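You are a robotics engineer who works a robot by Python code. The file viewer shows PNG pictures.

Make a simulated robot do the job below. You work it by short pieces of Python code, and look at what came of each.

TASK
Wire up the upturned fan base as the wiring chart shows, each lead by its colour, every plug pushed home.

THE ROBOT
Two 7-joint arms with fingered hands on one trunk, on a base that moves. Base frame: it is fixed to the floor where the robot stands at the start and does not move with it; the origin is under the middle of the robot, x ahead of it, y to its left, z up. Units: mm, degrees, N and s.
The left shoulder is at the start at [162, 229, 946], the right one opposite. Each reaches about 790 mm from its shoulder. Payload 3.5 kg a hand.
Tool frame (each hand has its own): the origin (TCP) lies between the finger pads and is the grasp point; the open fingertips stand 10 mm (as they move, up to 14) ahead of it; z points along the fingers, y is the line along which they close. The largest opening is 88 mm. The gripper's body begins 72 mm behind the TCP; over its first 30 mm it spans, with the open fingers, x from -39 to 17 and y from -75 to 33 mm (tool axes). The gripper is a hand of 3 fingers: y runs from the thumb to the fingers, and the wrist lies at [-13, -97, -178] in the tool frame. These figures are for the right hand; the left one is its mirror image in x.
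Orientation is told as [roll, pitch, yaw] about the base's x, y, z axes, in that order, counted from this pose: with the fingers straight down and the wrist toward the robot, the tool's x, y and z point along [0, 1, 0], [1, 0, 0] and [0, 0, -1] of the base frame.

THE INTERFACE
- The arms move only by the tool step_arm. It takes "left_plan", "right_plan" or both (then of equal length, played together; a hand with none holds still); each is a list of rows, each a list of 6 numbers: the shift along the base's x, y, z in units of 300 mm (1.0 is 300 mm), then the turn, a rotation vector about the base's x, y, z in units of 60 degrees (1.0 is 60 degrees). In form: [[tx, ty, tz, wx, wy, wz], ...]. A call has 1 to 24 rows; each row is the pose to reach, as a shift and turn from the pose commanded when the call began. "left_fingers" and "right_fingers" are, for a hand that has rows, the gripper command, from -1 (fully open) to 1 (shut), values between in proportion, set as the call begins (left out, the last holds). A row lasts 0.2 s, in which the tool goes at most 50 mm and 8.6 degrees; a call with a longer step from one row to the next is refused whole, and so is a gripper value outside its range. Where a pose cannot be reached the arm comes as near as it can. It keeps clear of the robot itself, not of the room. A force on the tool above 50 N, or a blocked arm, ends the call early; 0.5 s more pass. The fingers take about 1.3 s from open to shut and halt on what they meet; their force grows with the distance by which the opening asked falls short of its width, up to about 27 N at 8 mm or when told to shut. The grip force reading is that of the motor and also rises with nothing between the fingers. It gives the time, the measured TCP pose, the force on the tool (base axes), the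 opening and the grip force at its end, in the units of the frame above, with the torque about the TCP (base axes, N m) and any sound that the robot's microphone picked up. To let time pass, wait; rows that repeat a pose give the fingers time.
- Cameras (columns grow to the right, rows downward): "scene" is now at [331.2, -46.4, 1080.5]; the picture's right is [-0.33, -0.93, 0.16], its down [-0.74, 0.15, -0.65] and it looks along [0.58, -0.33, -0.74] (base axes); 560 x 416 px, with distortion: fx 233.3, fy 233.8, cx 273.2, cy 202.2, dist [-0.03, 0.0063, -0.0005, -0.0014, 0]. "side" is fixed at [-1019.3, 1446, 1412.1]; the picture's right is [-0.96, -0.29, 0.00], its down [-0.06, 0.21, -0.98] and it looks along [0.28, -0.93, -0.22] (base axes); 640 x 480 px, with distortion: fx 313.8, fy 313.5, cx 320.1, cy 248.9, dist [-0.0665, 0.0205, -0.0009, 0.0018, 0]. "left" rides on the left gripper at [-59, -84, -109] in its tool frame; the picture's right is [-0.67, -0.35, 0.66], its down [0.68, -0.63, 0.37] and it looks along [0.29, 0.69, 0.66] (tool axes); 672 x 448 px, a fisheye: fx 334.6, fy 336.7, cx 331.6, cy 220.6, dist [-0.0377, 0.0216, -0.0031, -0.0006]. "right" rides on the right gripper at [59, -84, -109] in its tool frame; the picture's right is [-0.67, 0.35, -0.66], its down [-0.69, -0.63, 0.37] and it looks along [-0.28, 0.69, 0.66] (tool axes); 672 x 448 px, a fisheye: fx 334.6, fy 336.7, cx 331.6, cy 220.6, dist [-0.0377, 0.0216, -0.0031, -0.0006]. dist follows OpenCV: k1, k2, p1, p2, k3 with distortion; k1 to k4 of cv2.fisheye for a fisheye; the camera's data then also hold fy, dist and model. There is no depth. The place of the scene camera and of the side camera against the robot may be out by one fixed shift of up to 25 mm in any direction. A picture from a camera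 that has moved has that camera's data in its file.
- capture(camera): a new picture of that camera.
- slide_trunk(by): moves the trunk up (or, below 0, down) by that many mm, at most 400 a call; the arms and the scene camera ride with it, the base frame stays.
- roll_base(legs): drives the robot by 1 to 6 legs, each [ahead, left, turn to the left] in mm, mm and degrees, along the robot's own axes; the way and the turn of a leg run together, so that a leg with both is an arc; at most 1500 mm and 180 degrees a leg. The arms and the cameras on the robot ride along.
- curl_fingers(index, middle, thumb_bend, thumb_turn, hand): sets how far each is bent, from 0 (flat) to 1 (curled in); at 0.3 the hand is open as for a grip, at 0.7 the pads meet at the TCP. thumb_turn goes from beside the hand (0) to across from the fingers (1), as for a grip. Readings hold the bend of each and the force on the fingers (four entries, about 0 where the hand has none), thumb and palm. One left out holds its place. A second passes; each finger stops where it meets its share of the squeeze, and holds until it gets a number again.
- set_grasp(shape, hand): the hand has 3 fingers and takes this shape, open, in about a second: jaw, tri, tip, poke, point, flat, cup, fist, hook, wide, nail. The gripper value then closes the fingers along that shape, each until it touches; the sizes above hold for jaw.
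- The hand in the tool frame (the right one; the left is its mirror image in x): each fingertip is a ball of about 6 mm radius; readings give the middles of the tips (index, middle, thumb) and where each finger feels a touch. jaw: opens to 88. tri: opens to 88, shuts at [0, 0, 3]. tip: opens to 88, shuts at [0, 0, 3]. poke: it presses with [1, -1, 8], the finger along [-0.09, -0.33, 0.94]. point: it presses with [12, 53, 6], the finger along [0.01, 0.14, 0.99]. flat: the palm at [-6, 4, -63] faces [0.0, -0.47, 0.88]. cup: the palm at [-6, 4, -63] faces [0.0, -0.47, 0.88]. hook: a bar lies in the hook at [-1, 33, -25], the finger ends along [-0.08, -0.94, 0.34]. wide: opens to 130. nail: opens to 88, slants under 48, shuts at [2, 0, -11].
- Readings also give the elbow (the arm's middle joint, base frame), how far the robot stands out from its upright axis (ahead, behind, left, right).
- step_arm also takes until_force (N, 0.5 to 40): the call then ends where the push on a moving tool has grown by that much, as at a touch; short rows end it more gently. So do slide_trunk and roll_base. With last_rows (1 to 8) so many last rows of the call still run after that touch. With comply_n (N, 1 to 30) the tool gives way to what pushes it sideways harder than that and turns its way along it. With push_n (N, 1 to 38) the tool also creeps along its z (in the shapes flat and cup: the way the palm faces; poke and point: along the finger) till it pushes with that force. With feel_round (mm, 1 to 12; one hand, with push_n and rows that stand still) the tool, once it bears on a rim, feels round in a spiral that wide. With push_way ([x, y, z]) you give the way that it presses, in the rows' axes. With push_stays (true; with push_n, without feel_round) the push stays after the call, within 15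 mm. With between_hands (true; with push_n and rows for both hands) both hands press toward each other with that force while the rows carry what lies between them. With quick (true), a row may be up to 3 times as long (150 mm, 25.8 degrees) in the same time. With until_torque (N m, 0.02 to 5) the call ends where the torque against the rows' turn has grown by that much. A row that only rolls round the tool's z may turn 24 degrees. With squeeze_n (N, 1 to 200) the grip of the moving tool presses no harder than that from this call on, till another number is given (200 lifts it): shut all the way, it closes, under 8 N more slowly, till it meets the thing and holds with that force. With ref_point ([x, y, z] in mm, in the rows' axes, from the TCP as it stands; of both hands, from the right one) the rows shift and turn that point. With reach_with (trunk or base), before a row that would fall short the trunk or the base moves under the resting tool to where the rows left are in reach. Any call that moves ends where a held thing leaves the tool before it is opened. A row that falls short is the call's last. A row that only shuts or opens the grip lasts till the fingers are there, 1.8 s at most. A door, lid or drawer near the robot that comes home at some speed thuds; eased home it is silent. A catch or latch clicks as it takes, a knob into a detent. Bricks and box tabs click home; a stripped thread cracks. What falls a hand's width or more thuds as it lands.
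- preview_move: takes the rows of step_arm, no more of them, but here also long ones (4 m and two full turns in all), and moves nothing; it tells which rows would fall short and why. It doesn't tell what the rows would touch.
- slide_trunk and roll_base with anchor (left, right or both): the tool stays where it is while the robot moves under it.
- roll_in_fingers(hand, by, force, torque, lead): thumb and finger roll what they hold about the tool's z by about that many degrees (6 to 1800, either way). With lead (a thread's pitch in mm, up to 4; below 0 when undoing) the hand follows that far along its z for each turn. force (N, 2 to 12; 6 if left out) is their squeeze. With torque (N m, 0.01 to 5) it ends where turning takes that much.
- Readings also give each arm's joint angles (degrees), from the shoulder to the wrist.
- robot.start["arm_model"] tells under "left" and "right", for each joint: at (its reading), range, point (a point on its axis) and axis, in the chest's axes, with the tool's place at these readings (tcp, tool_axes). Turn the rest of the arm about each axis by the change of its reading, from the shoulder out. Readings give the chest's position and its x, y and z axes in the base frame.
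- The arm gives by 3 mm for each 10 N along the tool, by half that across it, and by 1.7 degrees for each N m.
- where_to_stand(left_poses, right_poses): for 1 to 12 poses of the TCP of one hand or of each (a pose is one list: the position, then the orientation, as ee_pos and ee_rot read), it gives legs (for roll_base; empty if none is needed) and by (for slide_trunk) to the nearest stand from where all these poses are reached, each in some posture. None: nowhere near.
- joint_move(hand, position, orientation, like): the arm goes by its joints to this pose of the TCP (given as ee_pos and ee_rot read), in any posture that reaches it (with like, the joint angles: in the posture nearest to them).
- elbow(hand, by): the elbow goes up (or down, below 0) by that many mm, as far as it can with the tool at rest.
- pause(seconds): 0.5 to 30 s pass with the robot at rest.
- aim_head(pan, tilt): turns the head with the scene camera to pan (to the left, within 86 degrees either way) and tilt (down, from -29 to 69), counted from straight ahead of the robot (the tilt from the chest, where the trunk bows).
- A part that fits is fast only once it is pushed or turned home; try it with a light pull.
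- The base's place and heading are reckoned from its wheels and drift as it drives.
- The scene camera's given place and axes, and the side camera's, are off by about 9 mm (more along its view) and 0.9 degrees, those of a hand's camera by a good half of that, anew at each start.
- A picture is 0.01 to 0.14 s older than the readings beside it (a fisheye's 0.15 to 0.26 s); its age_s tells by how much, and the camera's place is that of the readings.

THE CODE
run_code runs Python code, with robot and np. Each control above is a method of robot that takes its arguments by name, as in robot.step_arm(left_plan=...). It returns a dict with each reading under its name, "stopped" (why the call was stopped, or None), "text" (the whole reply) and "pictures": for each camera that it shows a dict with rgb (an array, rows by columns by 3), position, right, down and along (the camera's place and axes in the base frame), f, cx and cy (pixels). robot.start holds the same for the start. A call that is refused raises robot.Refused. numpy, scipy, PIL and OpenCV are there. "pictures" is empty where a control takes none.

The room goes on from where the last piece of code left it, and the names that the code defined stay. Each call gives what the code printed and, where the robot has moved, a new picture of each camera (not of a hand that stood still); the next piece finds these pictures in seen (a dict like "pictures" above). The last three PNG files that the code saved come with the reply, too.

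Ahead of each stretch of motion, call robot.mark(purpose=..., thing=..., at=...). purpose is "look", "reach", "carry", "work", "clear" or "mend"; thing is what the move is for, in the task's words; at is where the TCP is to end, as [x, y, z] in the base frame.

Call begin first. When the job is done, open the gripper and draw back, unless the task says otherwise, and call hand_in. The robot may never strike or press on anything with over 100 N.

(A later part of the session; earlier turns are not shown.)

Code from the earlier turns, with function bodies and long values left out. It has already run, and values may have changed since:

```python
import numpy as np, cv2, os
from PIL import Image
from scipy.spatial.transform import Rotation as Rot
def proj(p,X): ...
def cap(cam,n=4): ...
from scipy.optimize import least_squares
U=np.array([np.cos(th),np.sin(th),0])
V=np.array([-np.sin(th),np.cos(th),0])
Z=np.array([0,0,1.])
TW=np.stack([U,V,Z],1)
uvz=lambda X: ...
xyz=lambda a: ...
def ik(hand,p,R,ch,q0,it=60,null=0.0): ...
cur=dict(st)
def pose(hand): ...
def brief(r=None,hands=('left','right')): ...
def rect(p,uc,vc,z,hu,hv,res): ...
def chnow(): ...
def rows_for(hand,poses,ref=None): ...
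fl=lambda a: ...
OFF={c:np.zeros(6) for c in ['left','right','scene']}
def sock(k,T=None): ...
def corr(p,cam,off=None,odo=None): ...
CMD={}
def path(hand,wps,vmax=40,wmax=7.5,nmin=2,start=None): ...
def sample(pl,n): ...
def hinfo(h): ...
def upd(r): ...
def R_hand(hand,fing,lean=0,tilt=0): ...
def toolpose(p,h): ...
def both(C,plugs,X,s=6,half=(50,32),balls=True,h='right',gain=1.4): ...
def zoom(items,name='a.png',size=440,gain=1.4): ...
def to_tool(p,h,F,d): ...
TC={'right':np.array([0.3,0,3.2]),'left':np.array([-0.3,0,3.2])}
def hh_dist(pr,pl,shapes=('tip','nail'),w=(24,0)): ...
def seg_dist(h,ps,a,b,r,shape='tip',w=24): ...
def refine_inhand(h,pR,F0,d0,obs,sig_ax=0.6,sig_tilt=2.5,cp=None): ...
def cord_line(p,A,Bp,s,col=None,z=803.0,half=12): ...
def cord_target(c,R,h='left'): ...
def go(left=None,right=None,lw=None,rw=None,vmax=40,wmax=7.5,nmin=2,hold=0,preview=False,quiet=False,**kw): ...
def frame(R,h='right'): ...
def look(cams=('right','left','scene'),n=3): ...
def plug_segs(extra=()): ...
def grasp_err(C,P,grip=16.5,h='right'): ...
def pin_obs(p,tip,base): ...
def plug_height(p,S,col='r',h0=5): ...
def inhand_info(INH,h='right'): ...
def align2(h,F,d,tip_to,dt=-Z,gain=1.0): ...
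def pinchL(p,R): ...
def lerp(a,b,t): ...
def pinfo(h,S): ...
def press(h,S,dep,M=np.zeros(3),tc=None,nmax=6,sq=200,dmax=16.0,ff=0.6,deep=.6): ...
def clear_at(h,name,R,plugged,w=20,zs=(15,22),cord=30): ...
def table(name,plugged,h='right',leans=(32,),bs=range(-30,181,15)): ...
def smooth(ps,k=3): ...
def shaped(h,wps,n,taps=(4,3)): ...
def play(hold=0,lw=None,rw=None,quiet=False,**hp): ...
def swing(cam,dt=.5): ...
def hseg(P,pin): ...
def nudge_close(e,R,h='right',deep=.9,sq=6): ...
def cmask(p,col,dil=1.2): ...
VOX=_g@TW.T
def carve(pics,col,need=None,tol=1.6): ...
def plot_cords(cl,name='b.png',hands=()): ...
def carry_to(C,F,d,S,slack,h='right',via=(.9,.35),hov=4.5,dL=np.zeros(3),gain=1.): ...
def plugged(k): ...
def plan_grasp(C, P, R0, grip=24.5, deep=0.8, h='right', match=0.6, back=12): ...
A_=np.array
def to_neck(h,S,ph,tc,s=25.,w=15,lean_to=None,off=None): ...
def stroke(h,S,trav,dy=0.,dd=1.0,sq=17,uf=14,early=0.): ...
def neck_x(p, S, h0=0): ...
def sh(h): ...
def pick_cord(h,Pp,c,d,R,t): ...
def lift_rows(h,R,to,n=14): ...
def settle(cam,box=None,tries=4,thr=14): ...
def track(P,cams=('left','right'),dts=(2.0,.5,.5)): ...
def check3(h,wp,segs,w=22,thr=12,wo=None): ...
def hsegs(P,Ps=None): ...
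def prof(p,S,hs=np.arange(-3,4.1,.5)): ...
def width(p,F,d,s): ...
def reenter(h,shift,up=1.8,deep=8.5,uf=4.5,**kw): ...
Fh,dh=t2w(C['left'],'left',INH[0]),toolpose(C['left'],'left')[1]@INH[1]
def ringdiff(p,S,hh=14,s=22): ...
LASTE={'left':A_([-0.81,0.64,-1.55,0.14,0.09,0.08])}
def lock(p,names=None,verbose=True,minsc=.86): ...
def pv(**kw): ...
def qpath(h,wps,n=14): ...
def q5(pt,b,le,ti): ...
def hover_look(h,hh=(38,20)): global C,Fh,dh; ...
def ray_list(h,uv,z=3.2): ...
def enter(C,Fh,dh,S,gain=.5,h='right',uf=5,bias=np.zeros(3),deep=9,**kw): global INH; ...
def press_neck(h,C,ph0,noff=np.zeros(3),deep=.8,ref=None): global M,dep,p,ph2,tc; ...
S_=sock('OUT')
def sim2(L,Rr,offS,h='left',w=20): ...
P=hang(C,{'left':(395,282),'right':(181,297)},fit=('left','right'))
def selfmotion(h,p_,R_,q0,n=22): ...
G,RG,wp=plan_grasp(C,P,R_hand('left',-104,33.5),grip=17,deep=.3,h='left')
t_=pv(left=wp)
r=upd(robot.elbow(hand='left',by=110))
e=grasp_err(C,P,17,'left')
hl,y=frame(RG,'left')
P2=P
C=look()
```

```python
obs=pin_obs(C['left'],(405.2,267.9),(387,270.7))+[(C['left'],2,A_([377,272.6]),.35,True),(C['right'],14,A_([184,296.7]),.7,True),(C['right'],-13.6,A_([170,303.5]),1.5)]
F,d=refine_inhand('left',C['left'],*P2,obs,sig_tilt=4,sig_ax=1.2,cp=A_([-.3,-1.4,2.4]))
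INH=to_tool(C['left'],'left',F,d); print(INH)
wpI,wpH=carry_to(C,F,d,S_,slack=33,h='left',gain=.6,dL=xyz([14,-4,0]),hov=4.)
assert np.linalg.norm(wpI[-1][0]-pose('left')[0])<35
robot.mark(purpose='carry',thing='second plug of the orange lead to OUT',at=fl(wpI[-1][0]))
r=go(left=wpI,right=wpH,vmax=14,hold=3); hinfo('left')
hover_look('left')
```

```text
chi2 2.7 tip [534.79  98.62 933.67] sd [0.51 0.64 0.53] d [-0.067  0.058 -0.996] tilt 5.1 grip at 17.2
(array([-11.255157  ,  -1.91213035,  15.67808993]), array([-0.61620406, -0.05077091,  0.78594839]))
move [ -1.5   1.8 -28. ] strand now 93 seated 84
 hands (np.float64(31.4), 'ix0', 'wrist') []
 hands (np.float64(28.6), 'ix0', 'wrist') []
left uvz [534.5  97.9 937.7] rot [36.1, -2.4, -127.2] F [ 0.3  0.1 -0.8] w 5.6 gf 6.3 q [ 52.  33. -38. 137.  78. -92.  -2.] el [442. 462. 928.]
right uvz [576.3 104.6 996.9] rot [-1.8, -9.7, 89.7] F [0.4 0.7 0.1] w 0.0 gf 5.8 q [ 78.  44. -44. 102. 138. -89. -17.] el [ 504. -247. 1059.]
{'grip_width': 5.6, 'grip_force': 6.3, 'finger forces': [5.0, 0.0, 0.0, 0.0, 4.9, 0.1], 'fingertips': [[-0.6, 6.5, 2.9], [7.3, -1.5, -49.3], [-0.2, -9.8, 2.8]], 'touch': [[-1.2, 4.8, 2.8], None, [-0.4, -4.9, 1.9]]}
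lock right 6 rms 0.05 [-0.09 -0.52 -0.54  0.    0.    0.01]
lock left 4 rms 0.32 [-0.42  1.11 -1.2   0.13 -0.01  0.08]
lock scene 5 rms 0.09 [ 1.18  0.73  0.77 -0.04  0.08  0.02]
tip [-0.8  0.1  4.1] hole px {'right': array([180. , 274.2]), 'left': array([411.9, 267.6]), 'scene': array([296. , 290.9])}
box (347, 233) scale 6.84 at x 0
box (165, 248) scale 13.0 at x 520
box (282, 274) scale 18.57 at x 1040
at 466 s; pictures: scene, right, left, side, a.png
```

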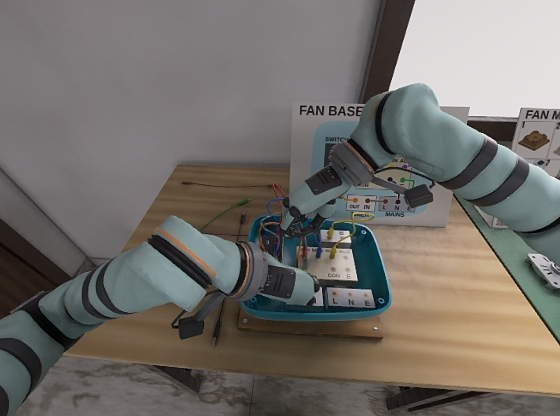

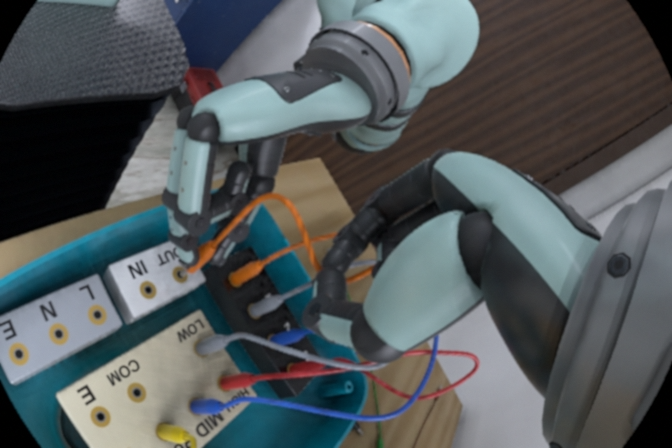

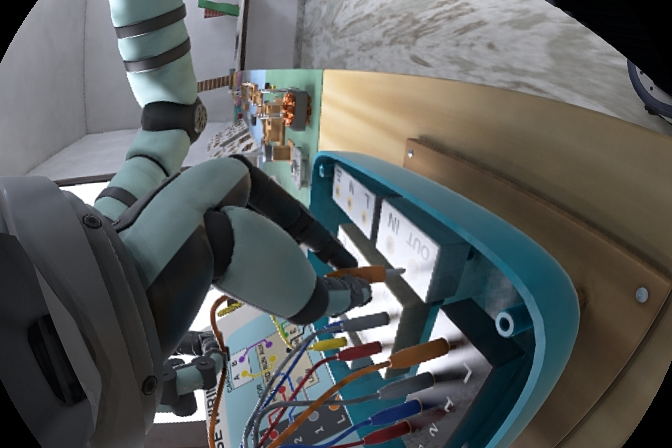

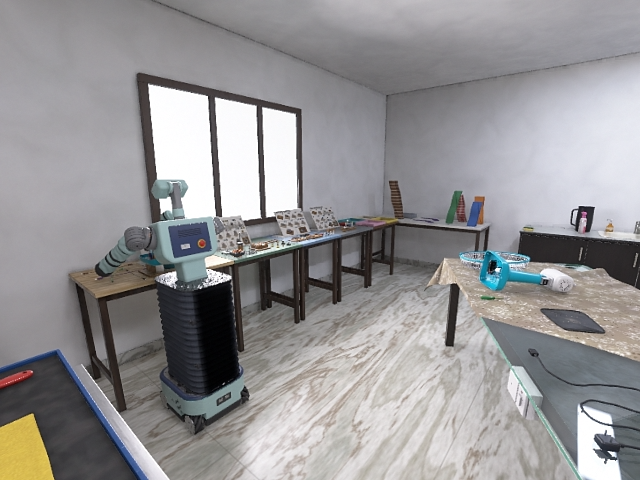

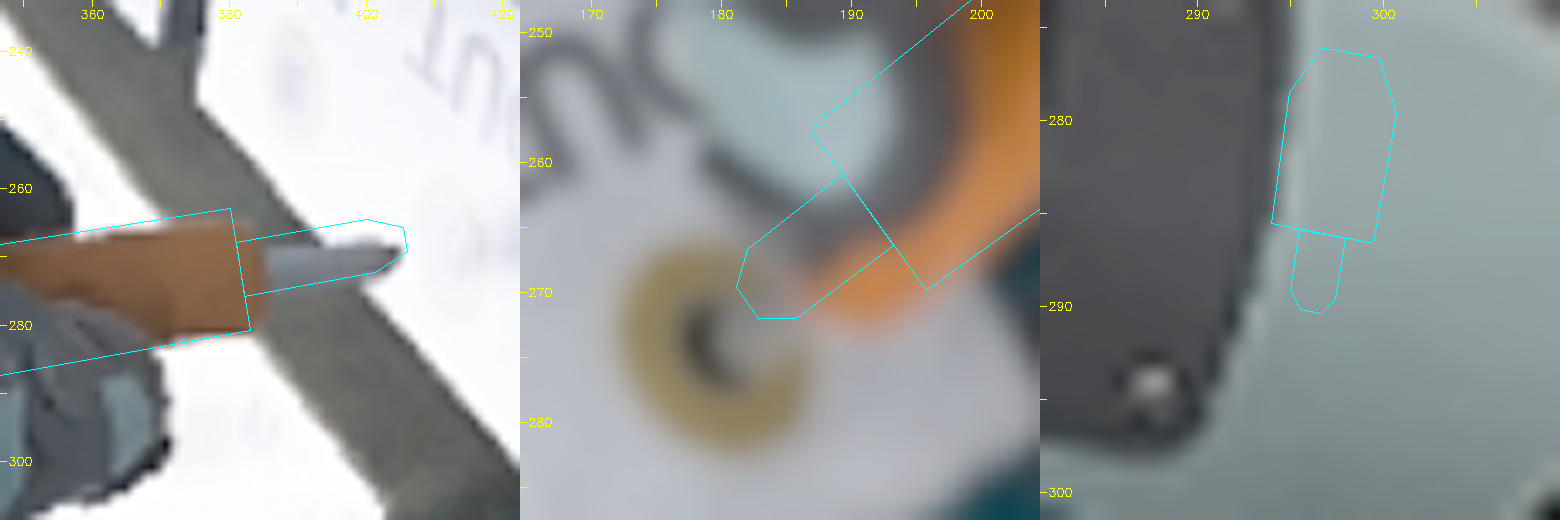

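```python
ray_list('left',(405.4,270.0),z=3.5)
zoom([(C['right'],A_([185,271]),12,[]),(C['left'],A_([404,268]),16,[])],size=600,gain=1.0)
a_=np.array(Image.open('a.png')).astype(float); a_[:,:600]=np.clip((a_[:,:600]-40)*2.4,0,255); Image.fromarray(a_.astype(np.uint8)).save('a.png'); print(C['left']['det'].keys())
```

```text
-3 [-0.4  1.6  5. ] [184.7 270.1] [295.2 289.7]
-2 [0.2 0.9 4.5] [183.9 271.5] [295.6 289.5]
-1 [0.7 0.2 4. ] [183.2 272.9] [296.  289.4]
0 [ 1.2 -0.4  3.5] [182.5 274.3] [296.4 289.3]
1 [ 1.7 -1.1  3. ] [181.8 275.7] [296.8 289.1]
2 [ 2.3 -1.8  2.5] [181.  277.1] [297.2 289. ]
box (173, 259) scale 25.0 at x 0
box (388, 252) scale 18.75 at x 600
dict_keys(['IN', 'L', 'N', 'E'])
at 466 s; pictures: a.png
```

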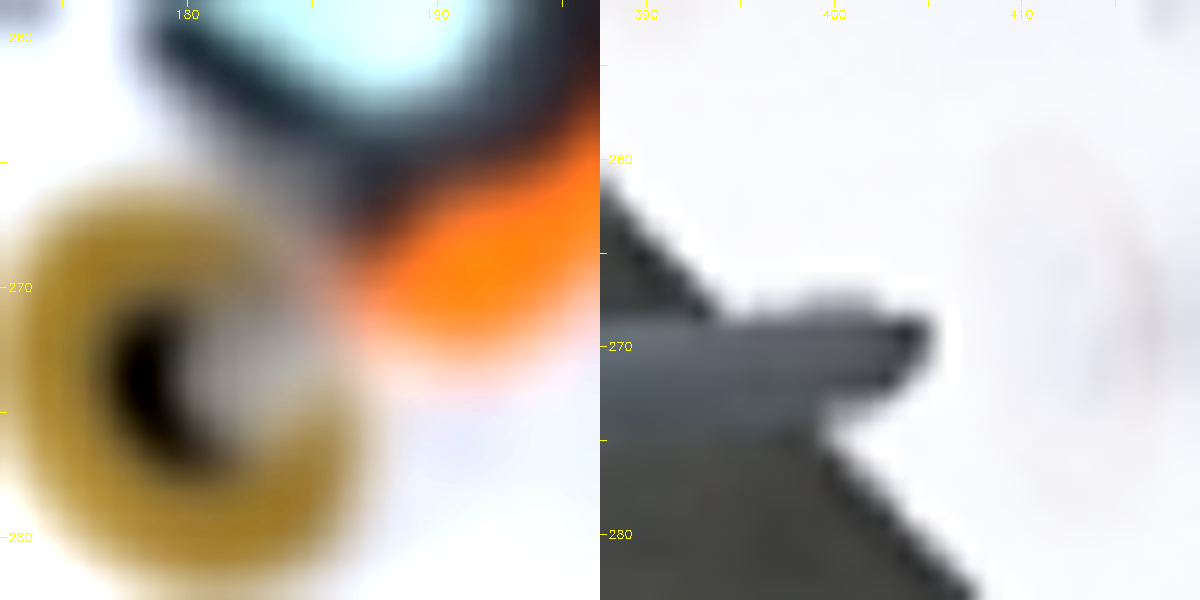

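```python
obs=pin_obs(C['left'],(405.8,270.0),(387,272.2))+[(C['left'],2,A_([377,273.6]),.35,True),(C['right'],-12.8,A_([182.1,273.8]),.5),(C['right'],-4,A_([188.8,268.3]),1.0,True)]
F,d=refine_inhand('left',C['left'],Fh,dh,obs,sig_tilt=3,sig_ax=1.0,cp=A_([-.6,-1.4,2.5]))
print(uvz(F+14*d-S_)); assert np.linalg.norm((F+14*d-S_)[:2])<2
robot.mark(purpose='work',thing='orange lead plug into OUT',at=fl(S_+Z*25))
p,dep,M,ph,tc=enter(C,F,d,S_,h='left',gain=.4,uf=4.5,deep=8.5)
zoom([(p,S_+Z*12,45,[(S_+Z*(14-dep),-Z)])],size=600)
```

```text
chi2 4.6 tip [535.68  98.71 904.48] sd [0.23 0.27 0.27] d [ 0.021  0.002 -1.   ] tilt 1.2 grip at 18.1
[ 1.05472354 -0.59995235  2.86450941]
left uvz [533.8  98.4 926.8] rot [35.5, -2.5, -127.1] F [-1.1 -0.4  2.8] w 5.6 gf 6.3 q [ 51.  33. -39. 136.  77. -91.  -3.] el [436. 463. 920.]
{'grip_width': 5.6, 'grip_force': 6.3, 'finger forces': [5.2, 0.1, 0.0, 0.1, 5.1, 0.0], 'fingertips': [[-0.6, 6.5, 2.9], [7.3, -1.5, -49.3], [-0.2, -9.8, 2.8]], 'touch': [[-0.8, 4.3, 2.8], None, [0.3, -4.9, 1.7]]}
   depth 6.7 ph 9.2 TC deep 0.5 y 0.9 | tips deep 0.2 y -0.7 z 25.2 dz -0.4 | F deep -1.0 y 0.7 | M deep -33 y -3
box (329, 228) scale 6.67 at x 0
at 468 s; pictures: scene, left, side, a.png
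```

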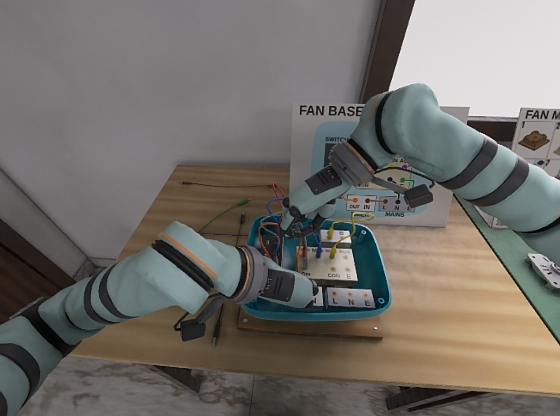

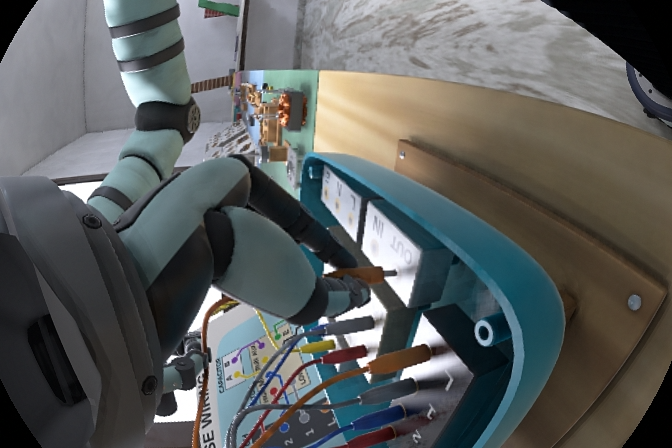

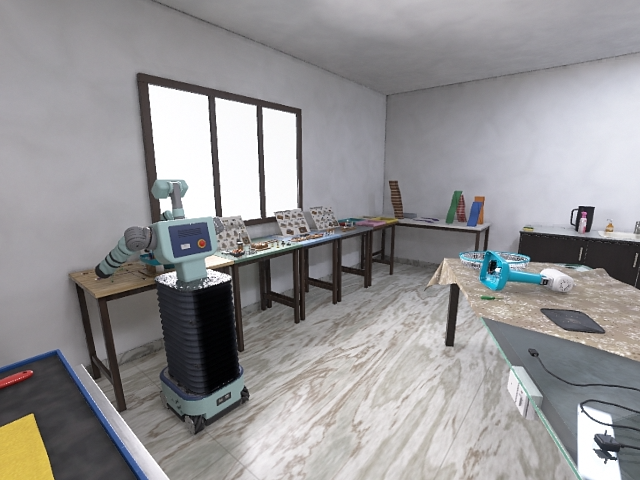

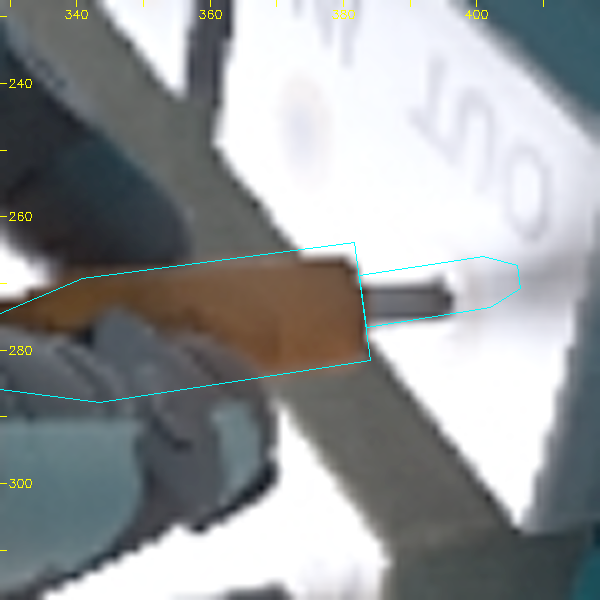

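```python
dv=xyz([.72,.69,0])*1.1
rows=[fl(np.r_[(dv*k-Z*z)/300,0,0,0]) for k,z in ((.7,.6),(1,1.8),(1,3.2),(1,3.2),(1,3.2))]
r=upd(robot.step_arm(left_plan=rows,until_force=3.,squeeze_n=7)); CMD.pop('left',None); cur.pop('left_mean force',None); brief(r,['left']); hinfo('left')
p,dep,M,ph,tc=pinfo('left',S_)
zoom([(p,S_+Z*12,45,[(S_+Z*7,-Z)])],size=600)
```

```text
left uvz [534.7 100.3 924.5] rot [35.8, -2.7, -127.2] F [-0.9  0.5  5.3] w 6.4 gf 7.1 q [ 50.  33. -39. 136.  76. -90.  -4.] el [435. 464. 918.]
{'grip_width': 6.4, 'grip_force': 7.1, 'finger forces': [6.5, 0.0, 0.1, 0.1, 5.8, 0.1], 'fingertips': [[-2.6, 7.5, 3.1], [7.3, -1.5, -49.3], [0.0, -9.1, 1.6]], 'touch': [[-0.7, 4.1, 2.8], None, [0.2, -4.8, 1.9]]}
   depth 9.0 ph 5.9 TC deep 0.0 y -1.3 | tips deep -1.3 y -2.1 z 22.8 dz 2.0 | F deep -1.0 y -0.3 | M deep -18 y -14
box (323, 226) scale 6.67 at x 0
at 469 s; pictures: scene, side, a.png
```

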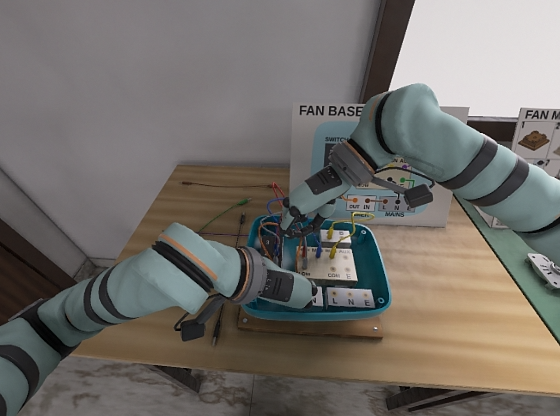

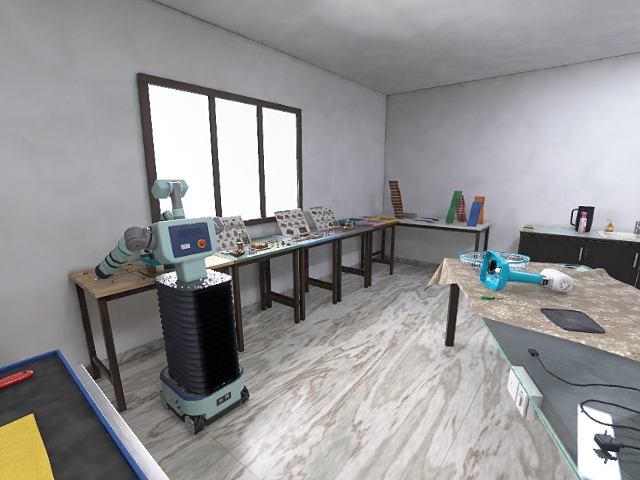

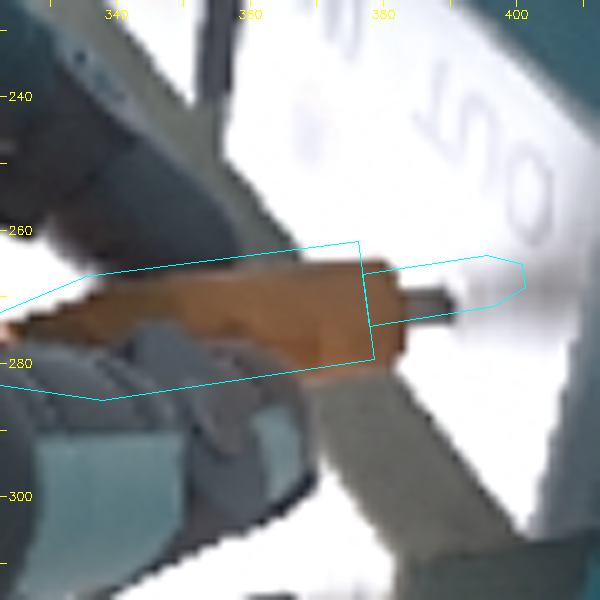

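```python
def relock(p,extra_pts,sg=.3):
    cam=p['cam']; d=p['det']; e0=LASTE[cam].copy()
    X=np.array([sock(k) for k in d]+[x_ for x_,_ in extra_pts]); uv=np.array(list(d.values())+[u_ for _,u_ in extra_pts]); w=np.r_[np.full(len(d),.3),np.full(len(extra_pts),sg)][:,None]
    f=lambda e:np.r_[((proj(corr(p,cam,OFF[cam]+e),X)-uv)/w).ravel(),e/np.array([1.5,1.5,1.5,.14,.14,.14])]
    o=least_squares(f,e0,loss='soft_l1',f_scale=2); q=corr(p,cam,OFF[cam]+o.x); q['det']=d
    print('relock',o.x.round(2),dict(zip(list(d)+['x']*len(extra_pts),(proj(q,X)-uv).round(1).tolist()))); return q
q_=relock(p,[(S_,A_([389.9,271.3]))]); a,R=toolpose(q_,'left'); tc=a+R@TC['left']-S_; hl,y=frame(R,'left'); print('TC deep %.1f y %.1f z %.1f'%(-tc@hl,tc@y,tc[2]))
C=to_neck('left',S_,5.6,tc,off=hl*.3-y*.3)
both(C,[(S_+Z*5.6,-Z)],S_+Z*24,h='left',half=(55,32))
```

```text
relock [-1.34  1.43 -0.29  0.01 -0.05  0.02] {'L': [-0.0, 0.9], 'N': [-0.2, 0.0], 'E': [0.1, -0.6], 'x': [0.0, -0.1]}
TC deep 1.2 y 1.2 z 21.5
left uvz [534.1 100.7 933.9] rot [35.6, -2.6, -127.0] F [-0.3  0.3 -0.3] w 15.1 gf 0.0 q [ 52.  34. -38. 136.  78. -91.  -2.] el [442. 462. 931.]
lock left 3 rms 0.24 [-1.04  0.1  -1.31  0.16 -0.    0.07]
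lock right 6 rms 0.07 [-0.09 -0.44 -0.54 -0.03 -0.    0.02]
err lean 0.2 fingers 1.4 up -0.5 tips [-0.2  0.   2.8]
at 472 s; pictures: scene, left, side, a.png
```

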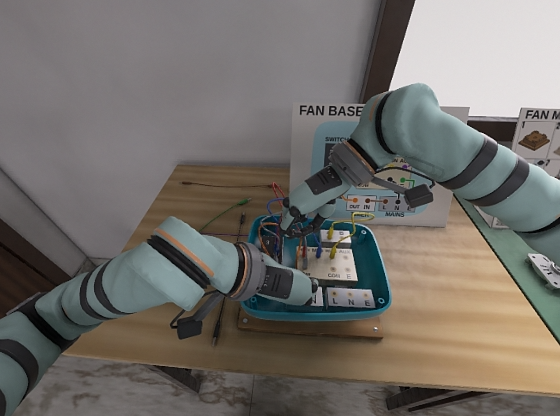

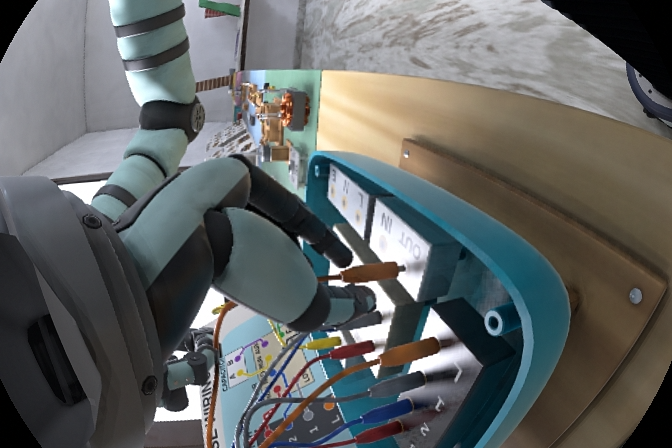

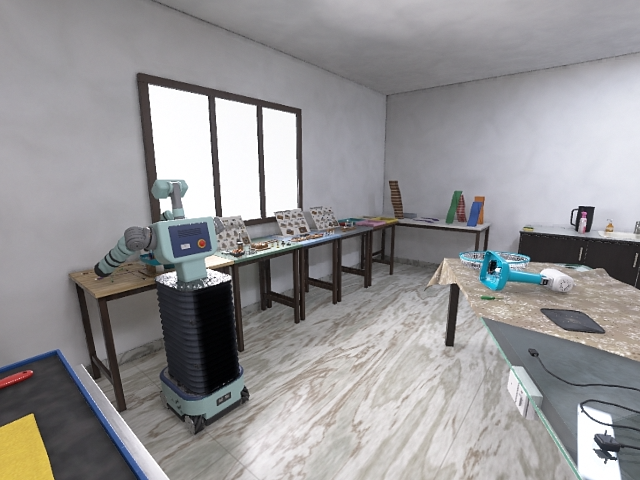

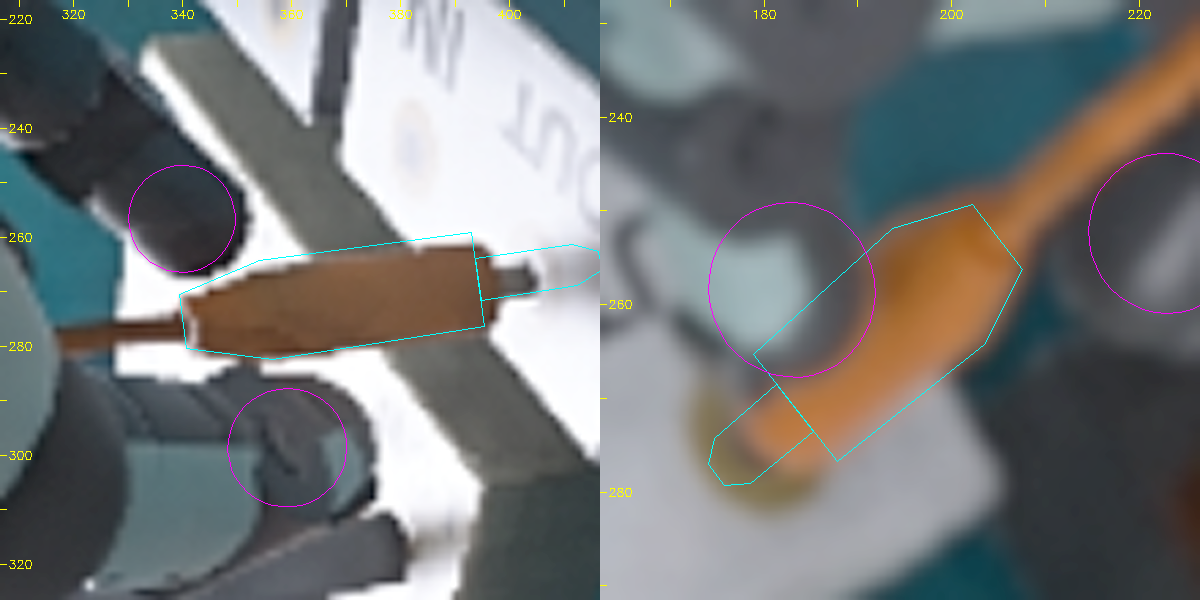

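```python
e=grasp_err(C,(S_+Z*5.6,-Z),25,'left'); Rn=pose('left')[1]; hl,y=frame(Rn,'left')
nudge_close(e,Rn,'left',deep=.8)
t=A_(cur['left_fingertips']); ff=cur['left_finger forces']
assert ff[0]>3 and t[0,1]-t[2,1]>13.8,'grip'
p,dep,M,ph2,tc=stroke('left',S_,12.8,dy=0,dd=.5,early=0,sq=17,uf=13)
prof(p,S_,np.arange(-1.5,2.6,.5))
C=look(('left','right'))
zoom([(C['left'],S_+Z*15,50,[(S_,-Z)]),(C['left'],S_+Z*3,22,[]),(C['right'],S_+Z*10,22,[(S_,-Z)])],size=500)
```

```text
err lean 0.2 fingers 1.4 up -0.5 tips [-0.2  0.   2.8]
{'grip_width': 2.9, 'grip_force': 5.7, 'finger forces': [5.8, 0.0, 0.0, 0.1, 5.6, 0.0], 'fingertips': [[-1.6, 6.5, 4.1], [6.6, -2.5, -45.9], [1.3, -9.5, 3.0]], 'touch': [[-0.9, 2.9, 4.5], None, [-0.7, -6.0, 3.6]]}
 [533.2  98.7 924.6] F [-1.   0.8 12.4] [17.3, 0.1, 0.0, 0.0, 18.3, 0.1] [[-0.2, 4.3, 3.8], None, [1.0, -5.4, 2.0]] 475.2
   depth 8.8 ph 0.4 TC deep 0.1 y 0.2 | tips deep 0.6 y -0.1 z 23.4 dz 2.8 | F deep -1.1 y -0.5 | M deep -33 y -40
[(-1.5, (92, 88, 91)), (-1.0, (95, 90, 90)), (-0.5, (104, 96, 92)), (0.0, (86, 75, 69)), (0.5, (63, 49, 41)), (1.0, (51, 34, 24)), (1.5, (51, 31, 20)), (2.0, (59, 36, 24)), (2.5, (64, 40, 27))]
lock left 4 rms 0.29 [-0.14  3.02 -2.44  0.26  0.04  0.15]
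lock right 6 rms 0.06 [-1.   -0.53 -0.16  0.04 -0.02 -0.  ]
box (314, 224) scale 5.0 at x 0
box (363, 249) scale 11.36 at x 500
box (164, 248) scale 11.36 at x 1000
at 475 s; pictures: scene, left, side, a.png
```

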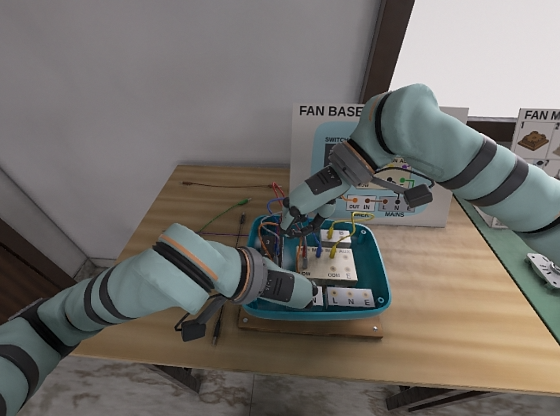

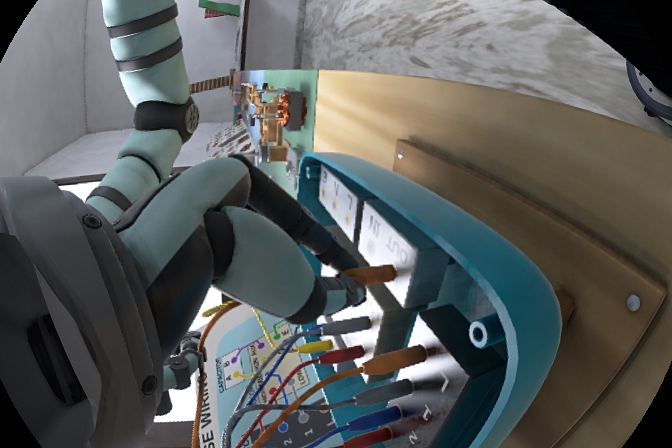

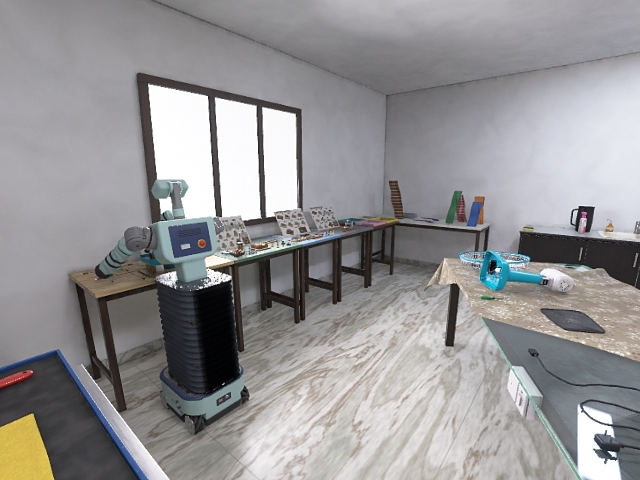

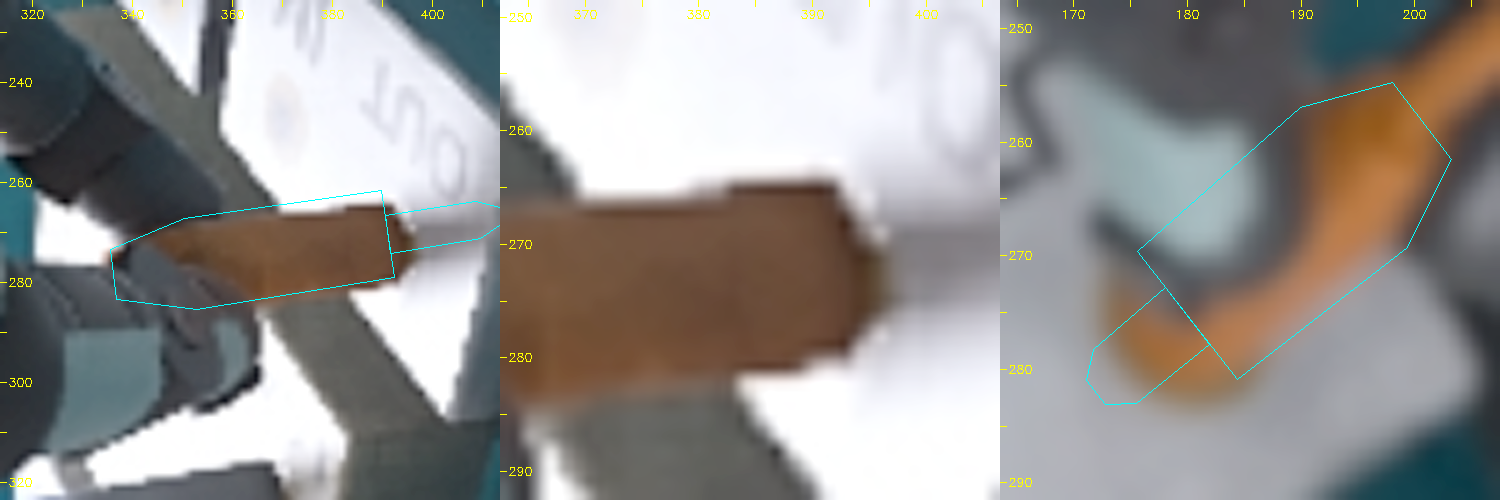

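```python
plugged('OUT')
p0,R0=pose('left'); CMD['left']=(p0,R0); hl,y=frame(R0,'left'); pH,RHc=CMD.get('right') or pose('right'); CMD['right']=(pH,RHc)
wl=[(p0+Z*9+hl*8,R0),(p0+Z*32+hl*22,R_hand('left',-106,33)),(xyz([514,160,995]),R_hand('left',-106,27)),(xyz([560,255,1010]),R_hand('left',-85,12))]
L=[(p0,R0)]*2+sample(path('left',wl),14)
RI=R_hand('right',128,35); Gw=xyz([530,70,969]); wait=Gw-RI[:,2]*90-RI[:,1]*25; print(uvz(wait))
wr=[(pH+Z*55+U*2,RHc),(pH+Z*76-V*14,R_hand('right',112,6,8)),(xyz([530,30,1062]),R_hand('right',120,24,3))]
Rr=[(pH,RHc)]*3+sample(path('right',wr),13)
for a,b in zip(L,Rr): print(uvz(a[0]).round(),uvz(b[0]).round(),float(hh_dist(b,a,('nail','tip'),(20,20))[0]),[(nm,float(dd[0]),dd[1]) for nm,a_,b_,r_ in plug_segs() for dd in [seg_dist('left',a,a_,b_,r_,'tip',20)] if dd[0]<12])
print(robot.preview_move(left_plan=rows_for('left',L,CMD['left']),right_plan=rows_for('right',Rr,CMD['right']))['text'][:150])
for o in qpath('left',wl,6): print(o)
ps=lock(corr(cap('scene',5),'scene'))
im,us,vs=rect(ps,720,310,803,260,220,.6); im=np.ascontiguousarray(im)
def axes_(im,us,vs,res,st=20):
    for v_ in range(int(np.ceil(vs[-1]/st)*st),int(vs[0])+1,st):
        j=int((vs[0]-v_)/res); cv2.line(im,(j,0),(j,8),(255,255,0)); cv2.putText(im,str(v_),(j-12,20),0,.34,(255,255,0))
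    for u_ in range(int(np.ceil(us[-1]/st)*st),int(us[0])+1,st):
        i=int((us[0]-u_)/res); cv2.line(im,(0,i),(8,i),(255,255,0)); cv2.putText(im,str(u_),(10,i+4),0,.36,(255,255,0))
    return im
Image.fromarray(axes_(im,us,vs,.6)).save('a.png')
```

```text
[ 504.7129409    18.51812881 1042.72368399]
[533.  99. 925.] [576. 105. 995.] 23.5 [('OUT', 2.4, 'th2')]
[533.  99. 925.] [576. 105. 995.] 23.5 [('OUT', 2.4, 'th2')]
[529. 100. 929.] [576. 105. 995.] 28.1 [('OUT', 3.0, 'th2')]
[520. 104. 945.] [ 576.  105. 1000.] 36.7 []
[514. 112. 959.] [ 576.  105. 1016.] 41.0 []
[513. 125. 971.] [ 577.  104. 1032.] 45.8 []
[513. 141. 982.] [ 577.  102. 1047.] 50.7 []
[515. 156. 990.] [ 575.   96. 1059.] 50.7 []
[520. 170. 996.] [ 572.   88. 1066.] 49.2 []
[526. 184. 999.] [ 567.   79. 1069.] 51.5 []
[ 532.  197. 1001.] [ 560.   70. 1068.] 60.3 []
[ 538.  211. 1003.] [ 553.   61. 1067.] 76.2 []
[ 545.  224. 1005.] [ 546.   51. 1065.] 96.8 []
[ 551.  237. 1007.] [ 539.   42. 1064.] 120.4 []
[ 558.  251. 1009.] [ 532.   33. 1062.] 145.8 []
[ 560.  255. 1010.] [ 530.   30. 1062.] 154.5 []
every row is in reach
left fingertips at the last pose, as now bent (base frame): [[614.0, 9.0, 1001.0], [614.0, 18.0, 1055.0], [621.0, 22.0, 1004.0]]
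(array([523., 101., 938.]), array([ 53.,  34., -39., 137.,  80., -92.,  -1.]), np.float64(0.0))
(array([513., 129., 974.]), array([ 60.,  41., -34., 138.,  97., -96.,   5.]), np.float64(0.2))
(array([520., 170., 996.]), array([ 61.,  49., -27., 137., 110., -95.,   4.]), np.float64(0.1))
(array([ 537.,  207., 1002.]), array([ 60.,  56., -24., 134., 116., -95.,   7.]), np.float64(0.1))
(array([ 554.,  243., 1008.]), array([ 59.,  61., -22., 129., 121., -95.,   9.]), np.float64(0.1))
(array([ 560.,  255., 1010.]), array([ 59.,  63., -21., 127., 123., -96.,  10.]), np.float64(0.0))
lock scene 5 rms 0.10 [ 0.99  0.66  0.32 -0.04  0.08  0.02]
at 475 s; pictures: scene, side, a.png
```

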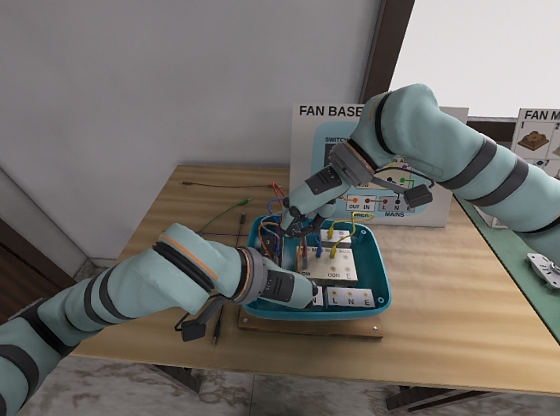

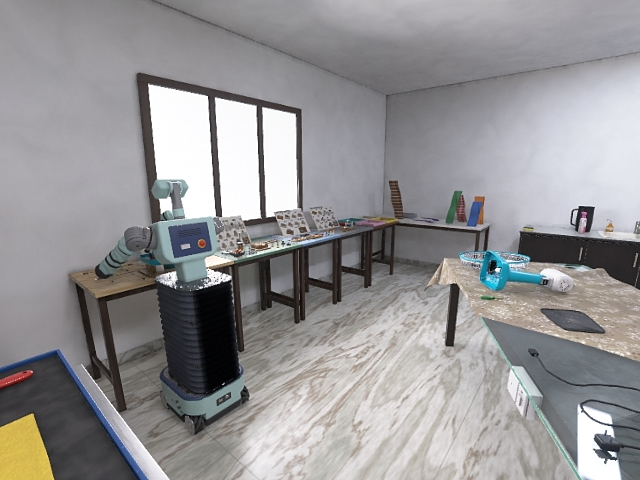

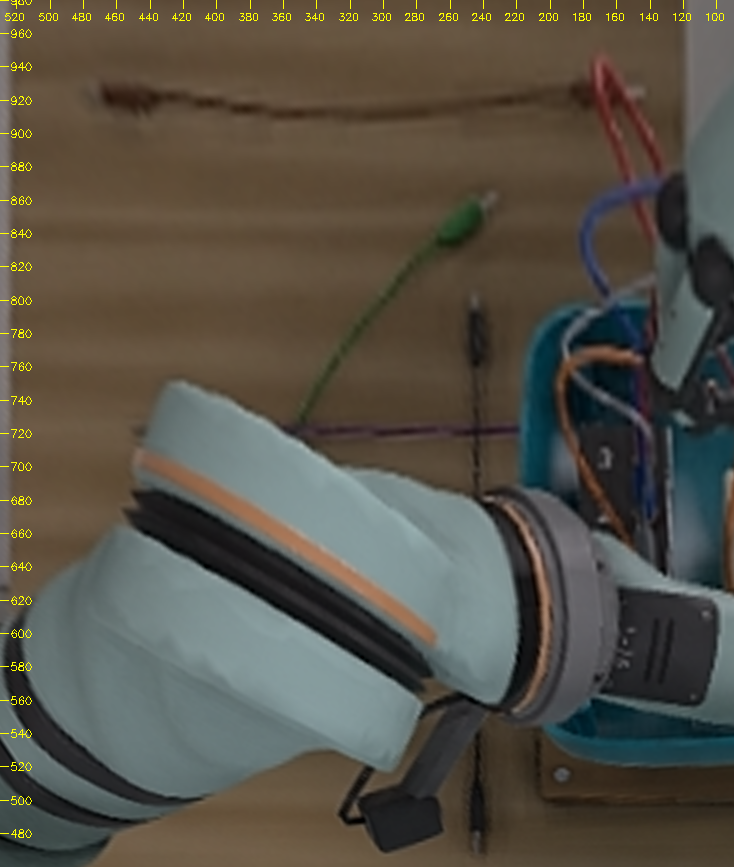

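```python
robot.mark(purpose='clear',thing='orange lead',at=fl(L[-1][0]))
r=play(left=L,right=Rr,lw=20,rw=20,squeeze_n=6)
C=look()
```

```text
left 16 max step 19 mm 3.6 deg
right 16 max step 16 mm 3.0 deg
left uvz [ 560.7  255.2 1005.6] rot [11.7, 0.3, -108.1] F [-0.4 -0.1 -0.5] w 19.7 gf 0.1 q [ 59.  64. -23. 128. 122. -94.  10.] el [ 416.  579. 1054.]
right uvz [ 531.2   29.9 1062.7] rot [-23.9, -2.4, 98.3] F [-1.1  0.1  0.4] w 19.7 gf 0.1 q [ 72.  62. -28. 125. 139. -88. -23.] el [ 451. -329. 1089.]
lock right 8 rms 0.04 [-0.45 -1.38  0.71  0.13  0.02 -0.03]
lock left 6 rms 0.12 [ 0.08 -0.04 -2.01  0.04 -0.03  0.05]
lock scene 7 rms 0.10 [ 1.07  0.91  0.54 -0.04  0.08  0.01]
at 481 s; pictures: scene, right, left, side
```

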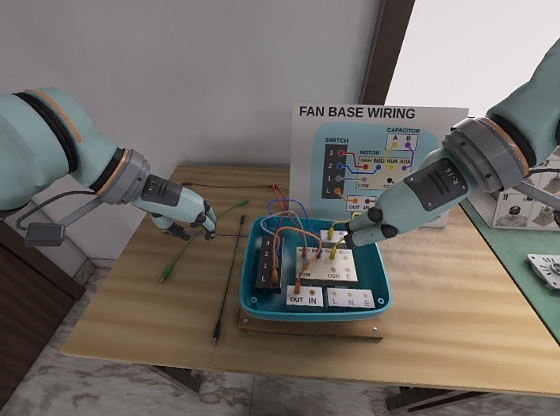

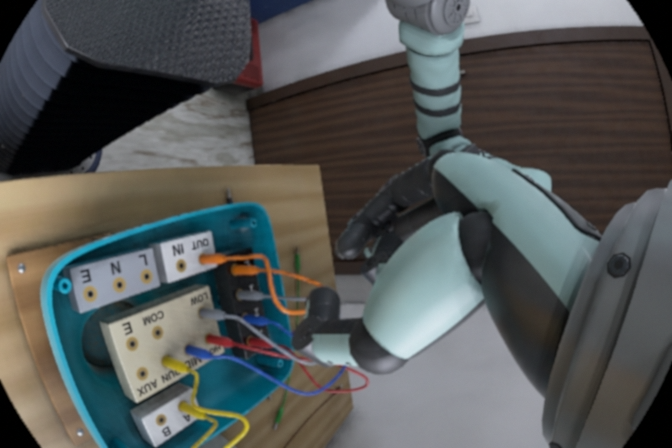

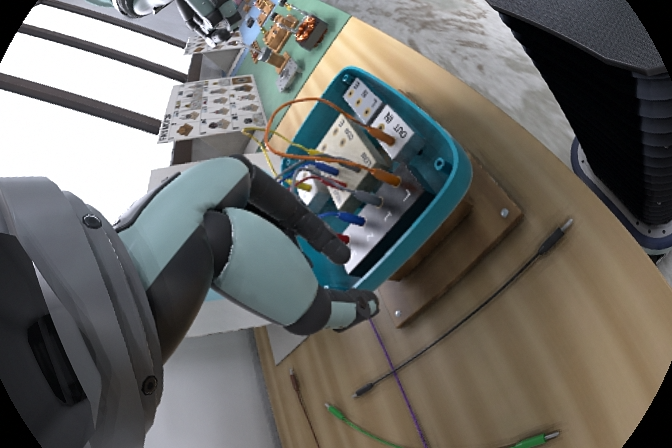

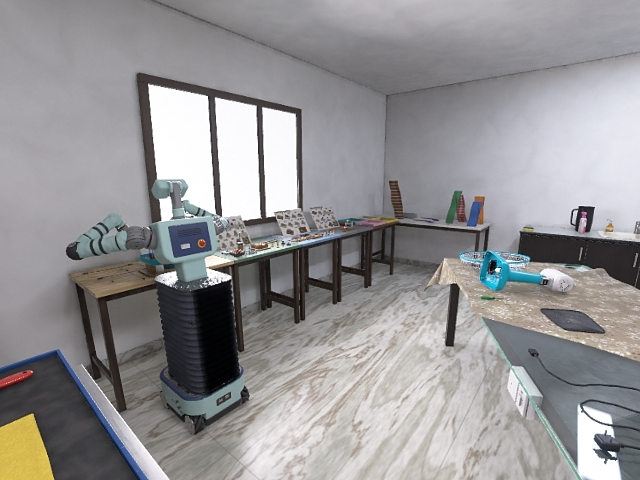

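```python
print(uvz(VOX.min(0)),(VOX@TW).min(0),(VOX@TW).max(0))
pics=[C[k] for k in ('left','right','scene')]
cl={}
for col in ('orange','yellow','blue'):
    try: cl[col]=carve(pics,col); print(col,len(cl[col]))
    except Exception as ex: print(col,ex)
RI=R_hand('right',128,35)
plot_cords(cl,hands=[('right',(sock('IN')+Z*25,RI),'tip',20)])
```

```text
[ 520.83944295 -196.2116983   928.        ] [ 480. -100.  928.] [ 747.5  237.5 1073. ]
orange 172
yellow 60
blue 59
at 481 s; pictures: b.png
```

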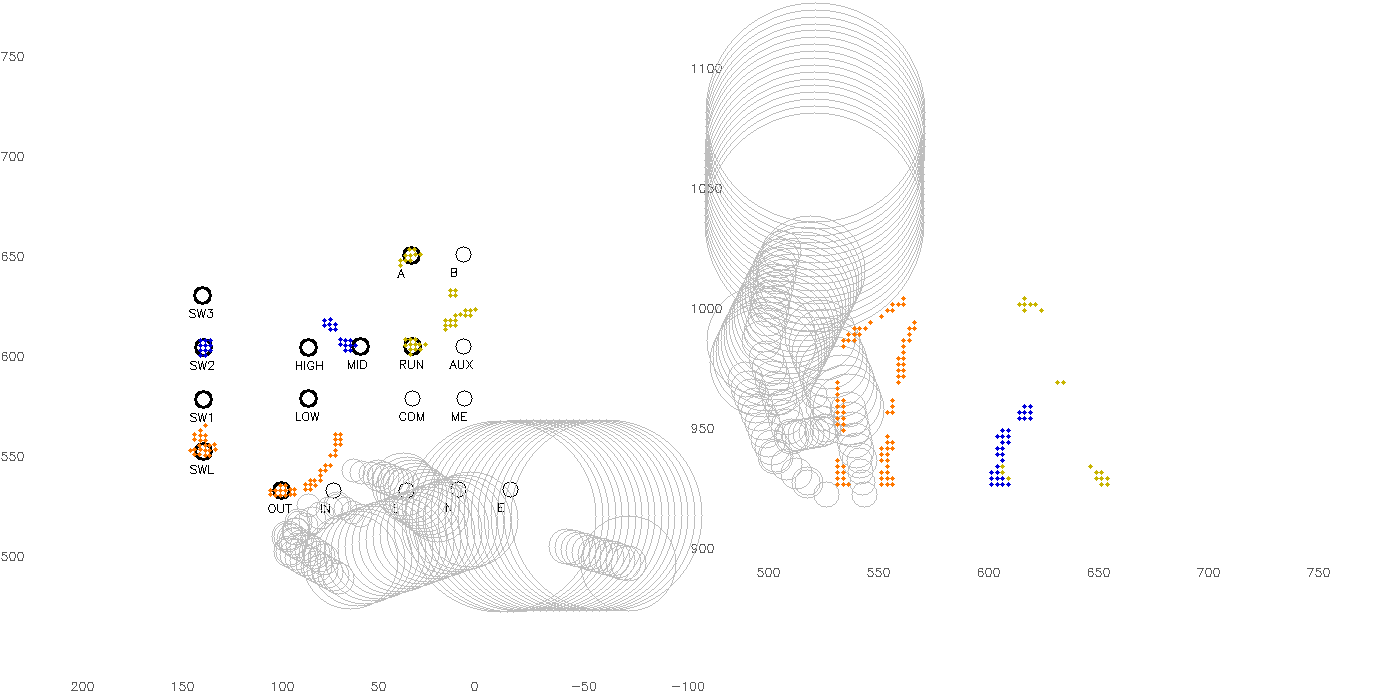

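```python
ps=C['scene']
pts=[cord_line(ps,xyz([913,200,803]),xyz([913,440,803]),s,half=14)[0] for s in (40,70,95,120,150,200)]; print([uvz(x_).round(1) for x_ in pts])
c=xyz([912,293,803]); RP=R_hand('left',0,0,0); ch=chnow()
for dz in (0,-30,-45,-60,-80):
    for ti in (0,4):
        q,e_,pts_=ik('left',cord_target(c,RP)-Z*6,R_hand('left',0,0,ti),(ch[0]+Z*dz,ch[1]),A_([60,30,-20,40,0,-60,0.]),it=80,null=.25); print(dz,ti,q.round(),round(e_,1),uvz(pts_[3]).round())
print(robot.where_to_stand(left_poses=[fl(np.r_[cord_target(c,RP)-Z*6,Rot.from_matrix(RP@np.array([[0,1,0],[1,0,0],[0,0,-1.]]).T).as_euler('xyz',degrees=True)])])['text'][:300])
```

```text
[array([916.8, 240. , 803. ]), array([913.5, 270. , 803. ]), array([908.4, 295. , 803. ]), array([911., 320., 803.]), array([911.6, 350. , 803. ]), array([916.2, 400. , 803. ])]
0 0 [ 78.  17. -25.  22.  42. -56.  31.] 29.1 [ 516.  344. 1020.]
0 4 [ 78.  17. -30.  21.  44. -50.  31.] 14.2 [ 515.  344. 1018.]
-30 0 [ 80.  16. -18.  22.  40. -60.  30.] 18.8 [ 520.  342. 1003.]
-30 4 [ 81.  12.   3.  17.  21. -53.  22.] 0.0 [ 521.  330. 1008.]
-45 0 [ 94.  13. -13.   2.  38. -47.  18.] 80.5 [ 530.  306. 1055.]
-45 4 [ 80.  12.   4.  24.  22. -59.  24.] 0.0 [518. 333. 983.]
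-60 0 [ 96.  14.  -5.   2.  31. -47.  17.] 107.6 [ 531.  310. 1055.]
-60 4 [ 79.  12.   5.  28.  23. -63.  25.] 0.0 [518. 335. 965.]
-80 0 [ 88.  14.   4.  14.  25. -62.  23.] 2.6 [529. 328. 996.]
-80 4 [ 79.  13.   6.  31.  23. -68.  26.] 0.0 [518. 335. 947.]
legs: [[75.0, 0.0, 0.0]]
by: -100.0
at 481 s; pictures: scene, side
```

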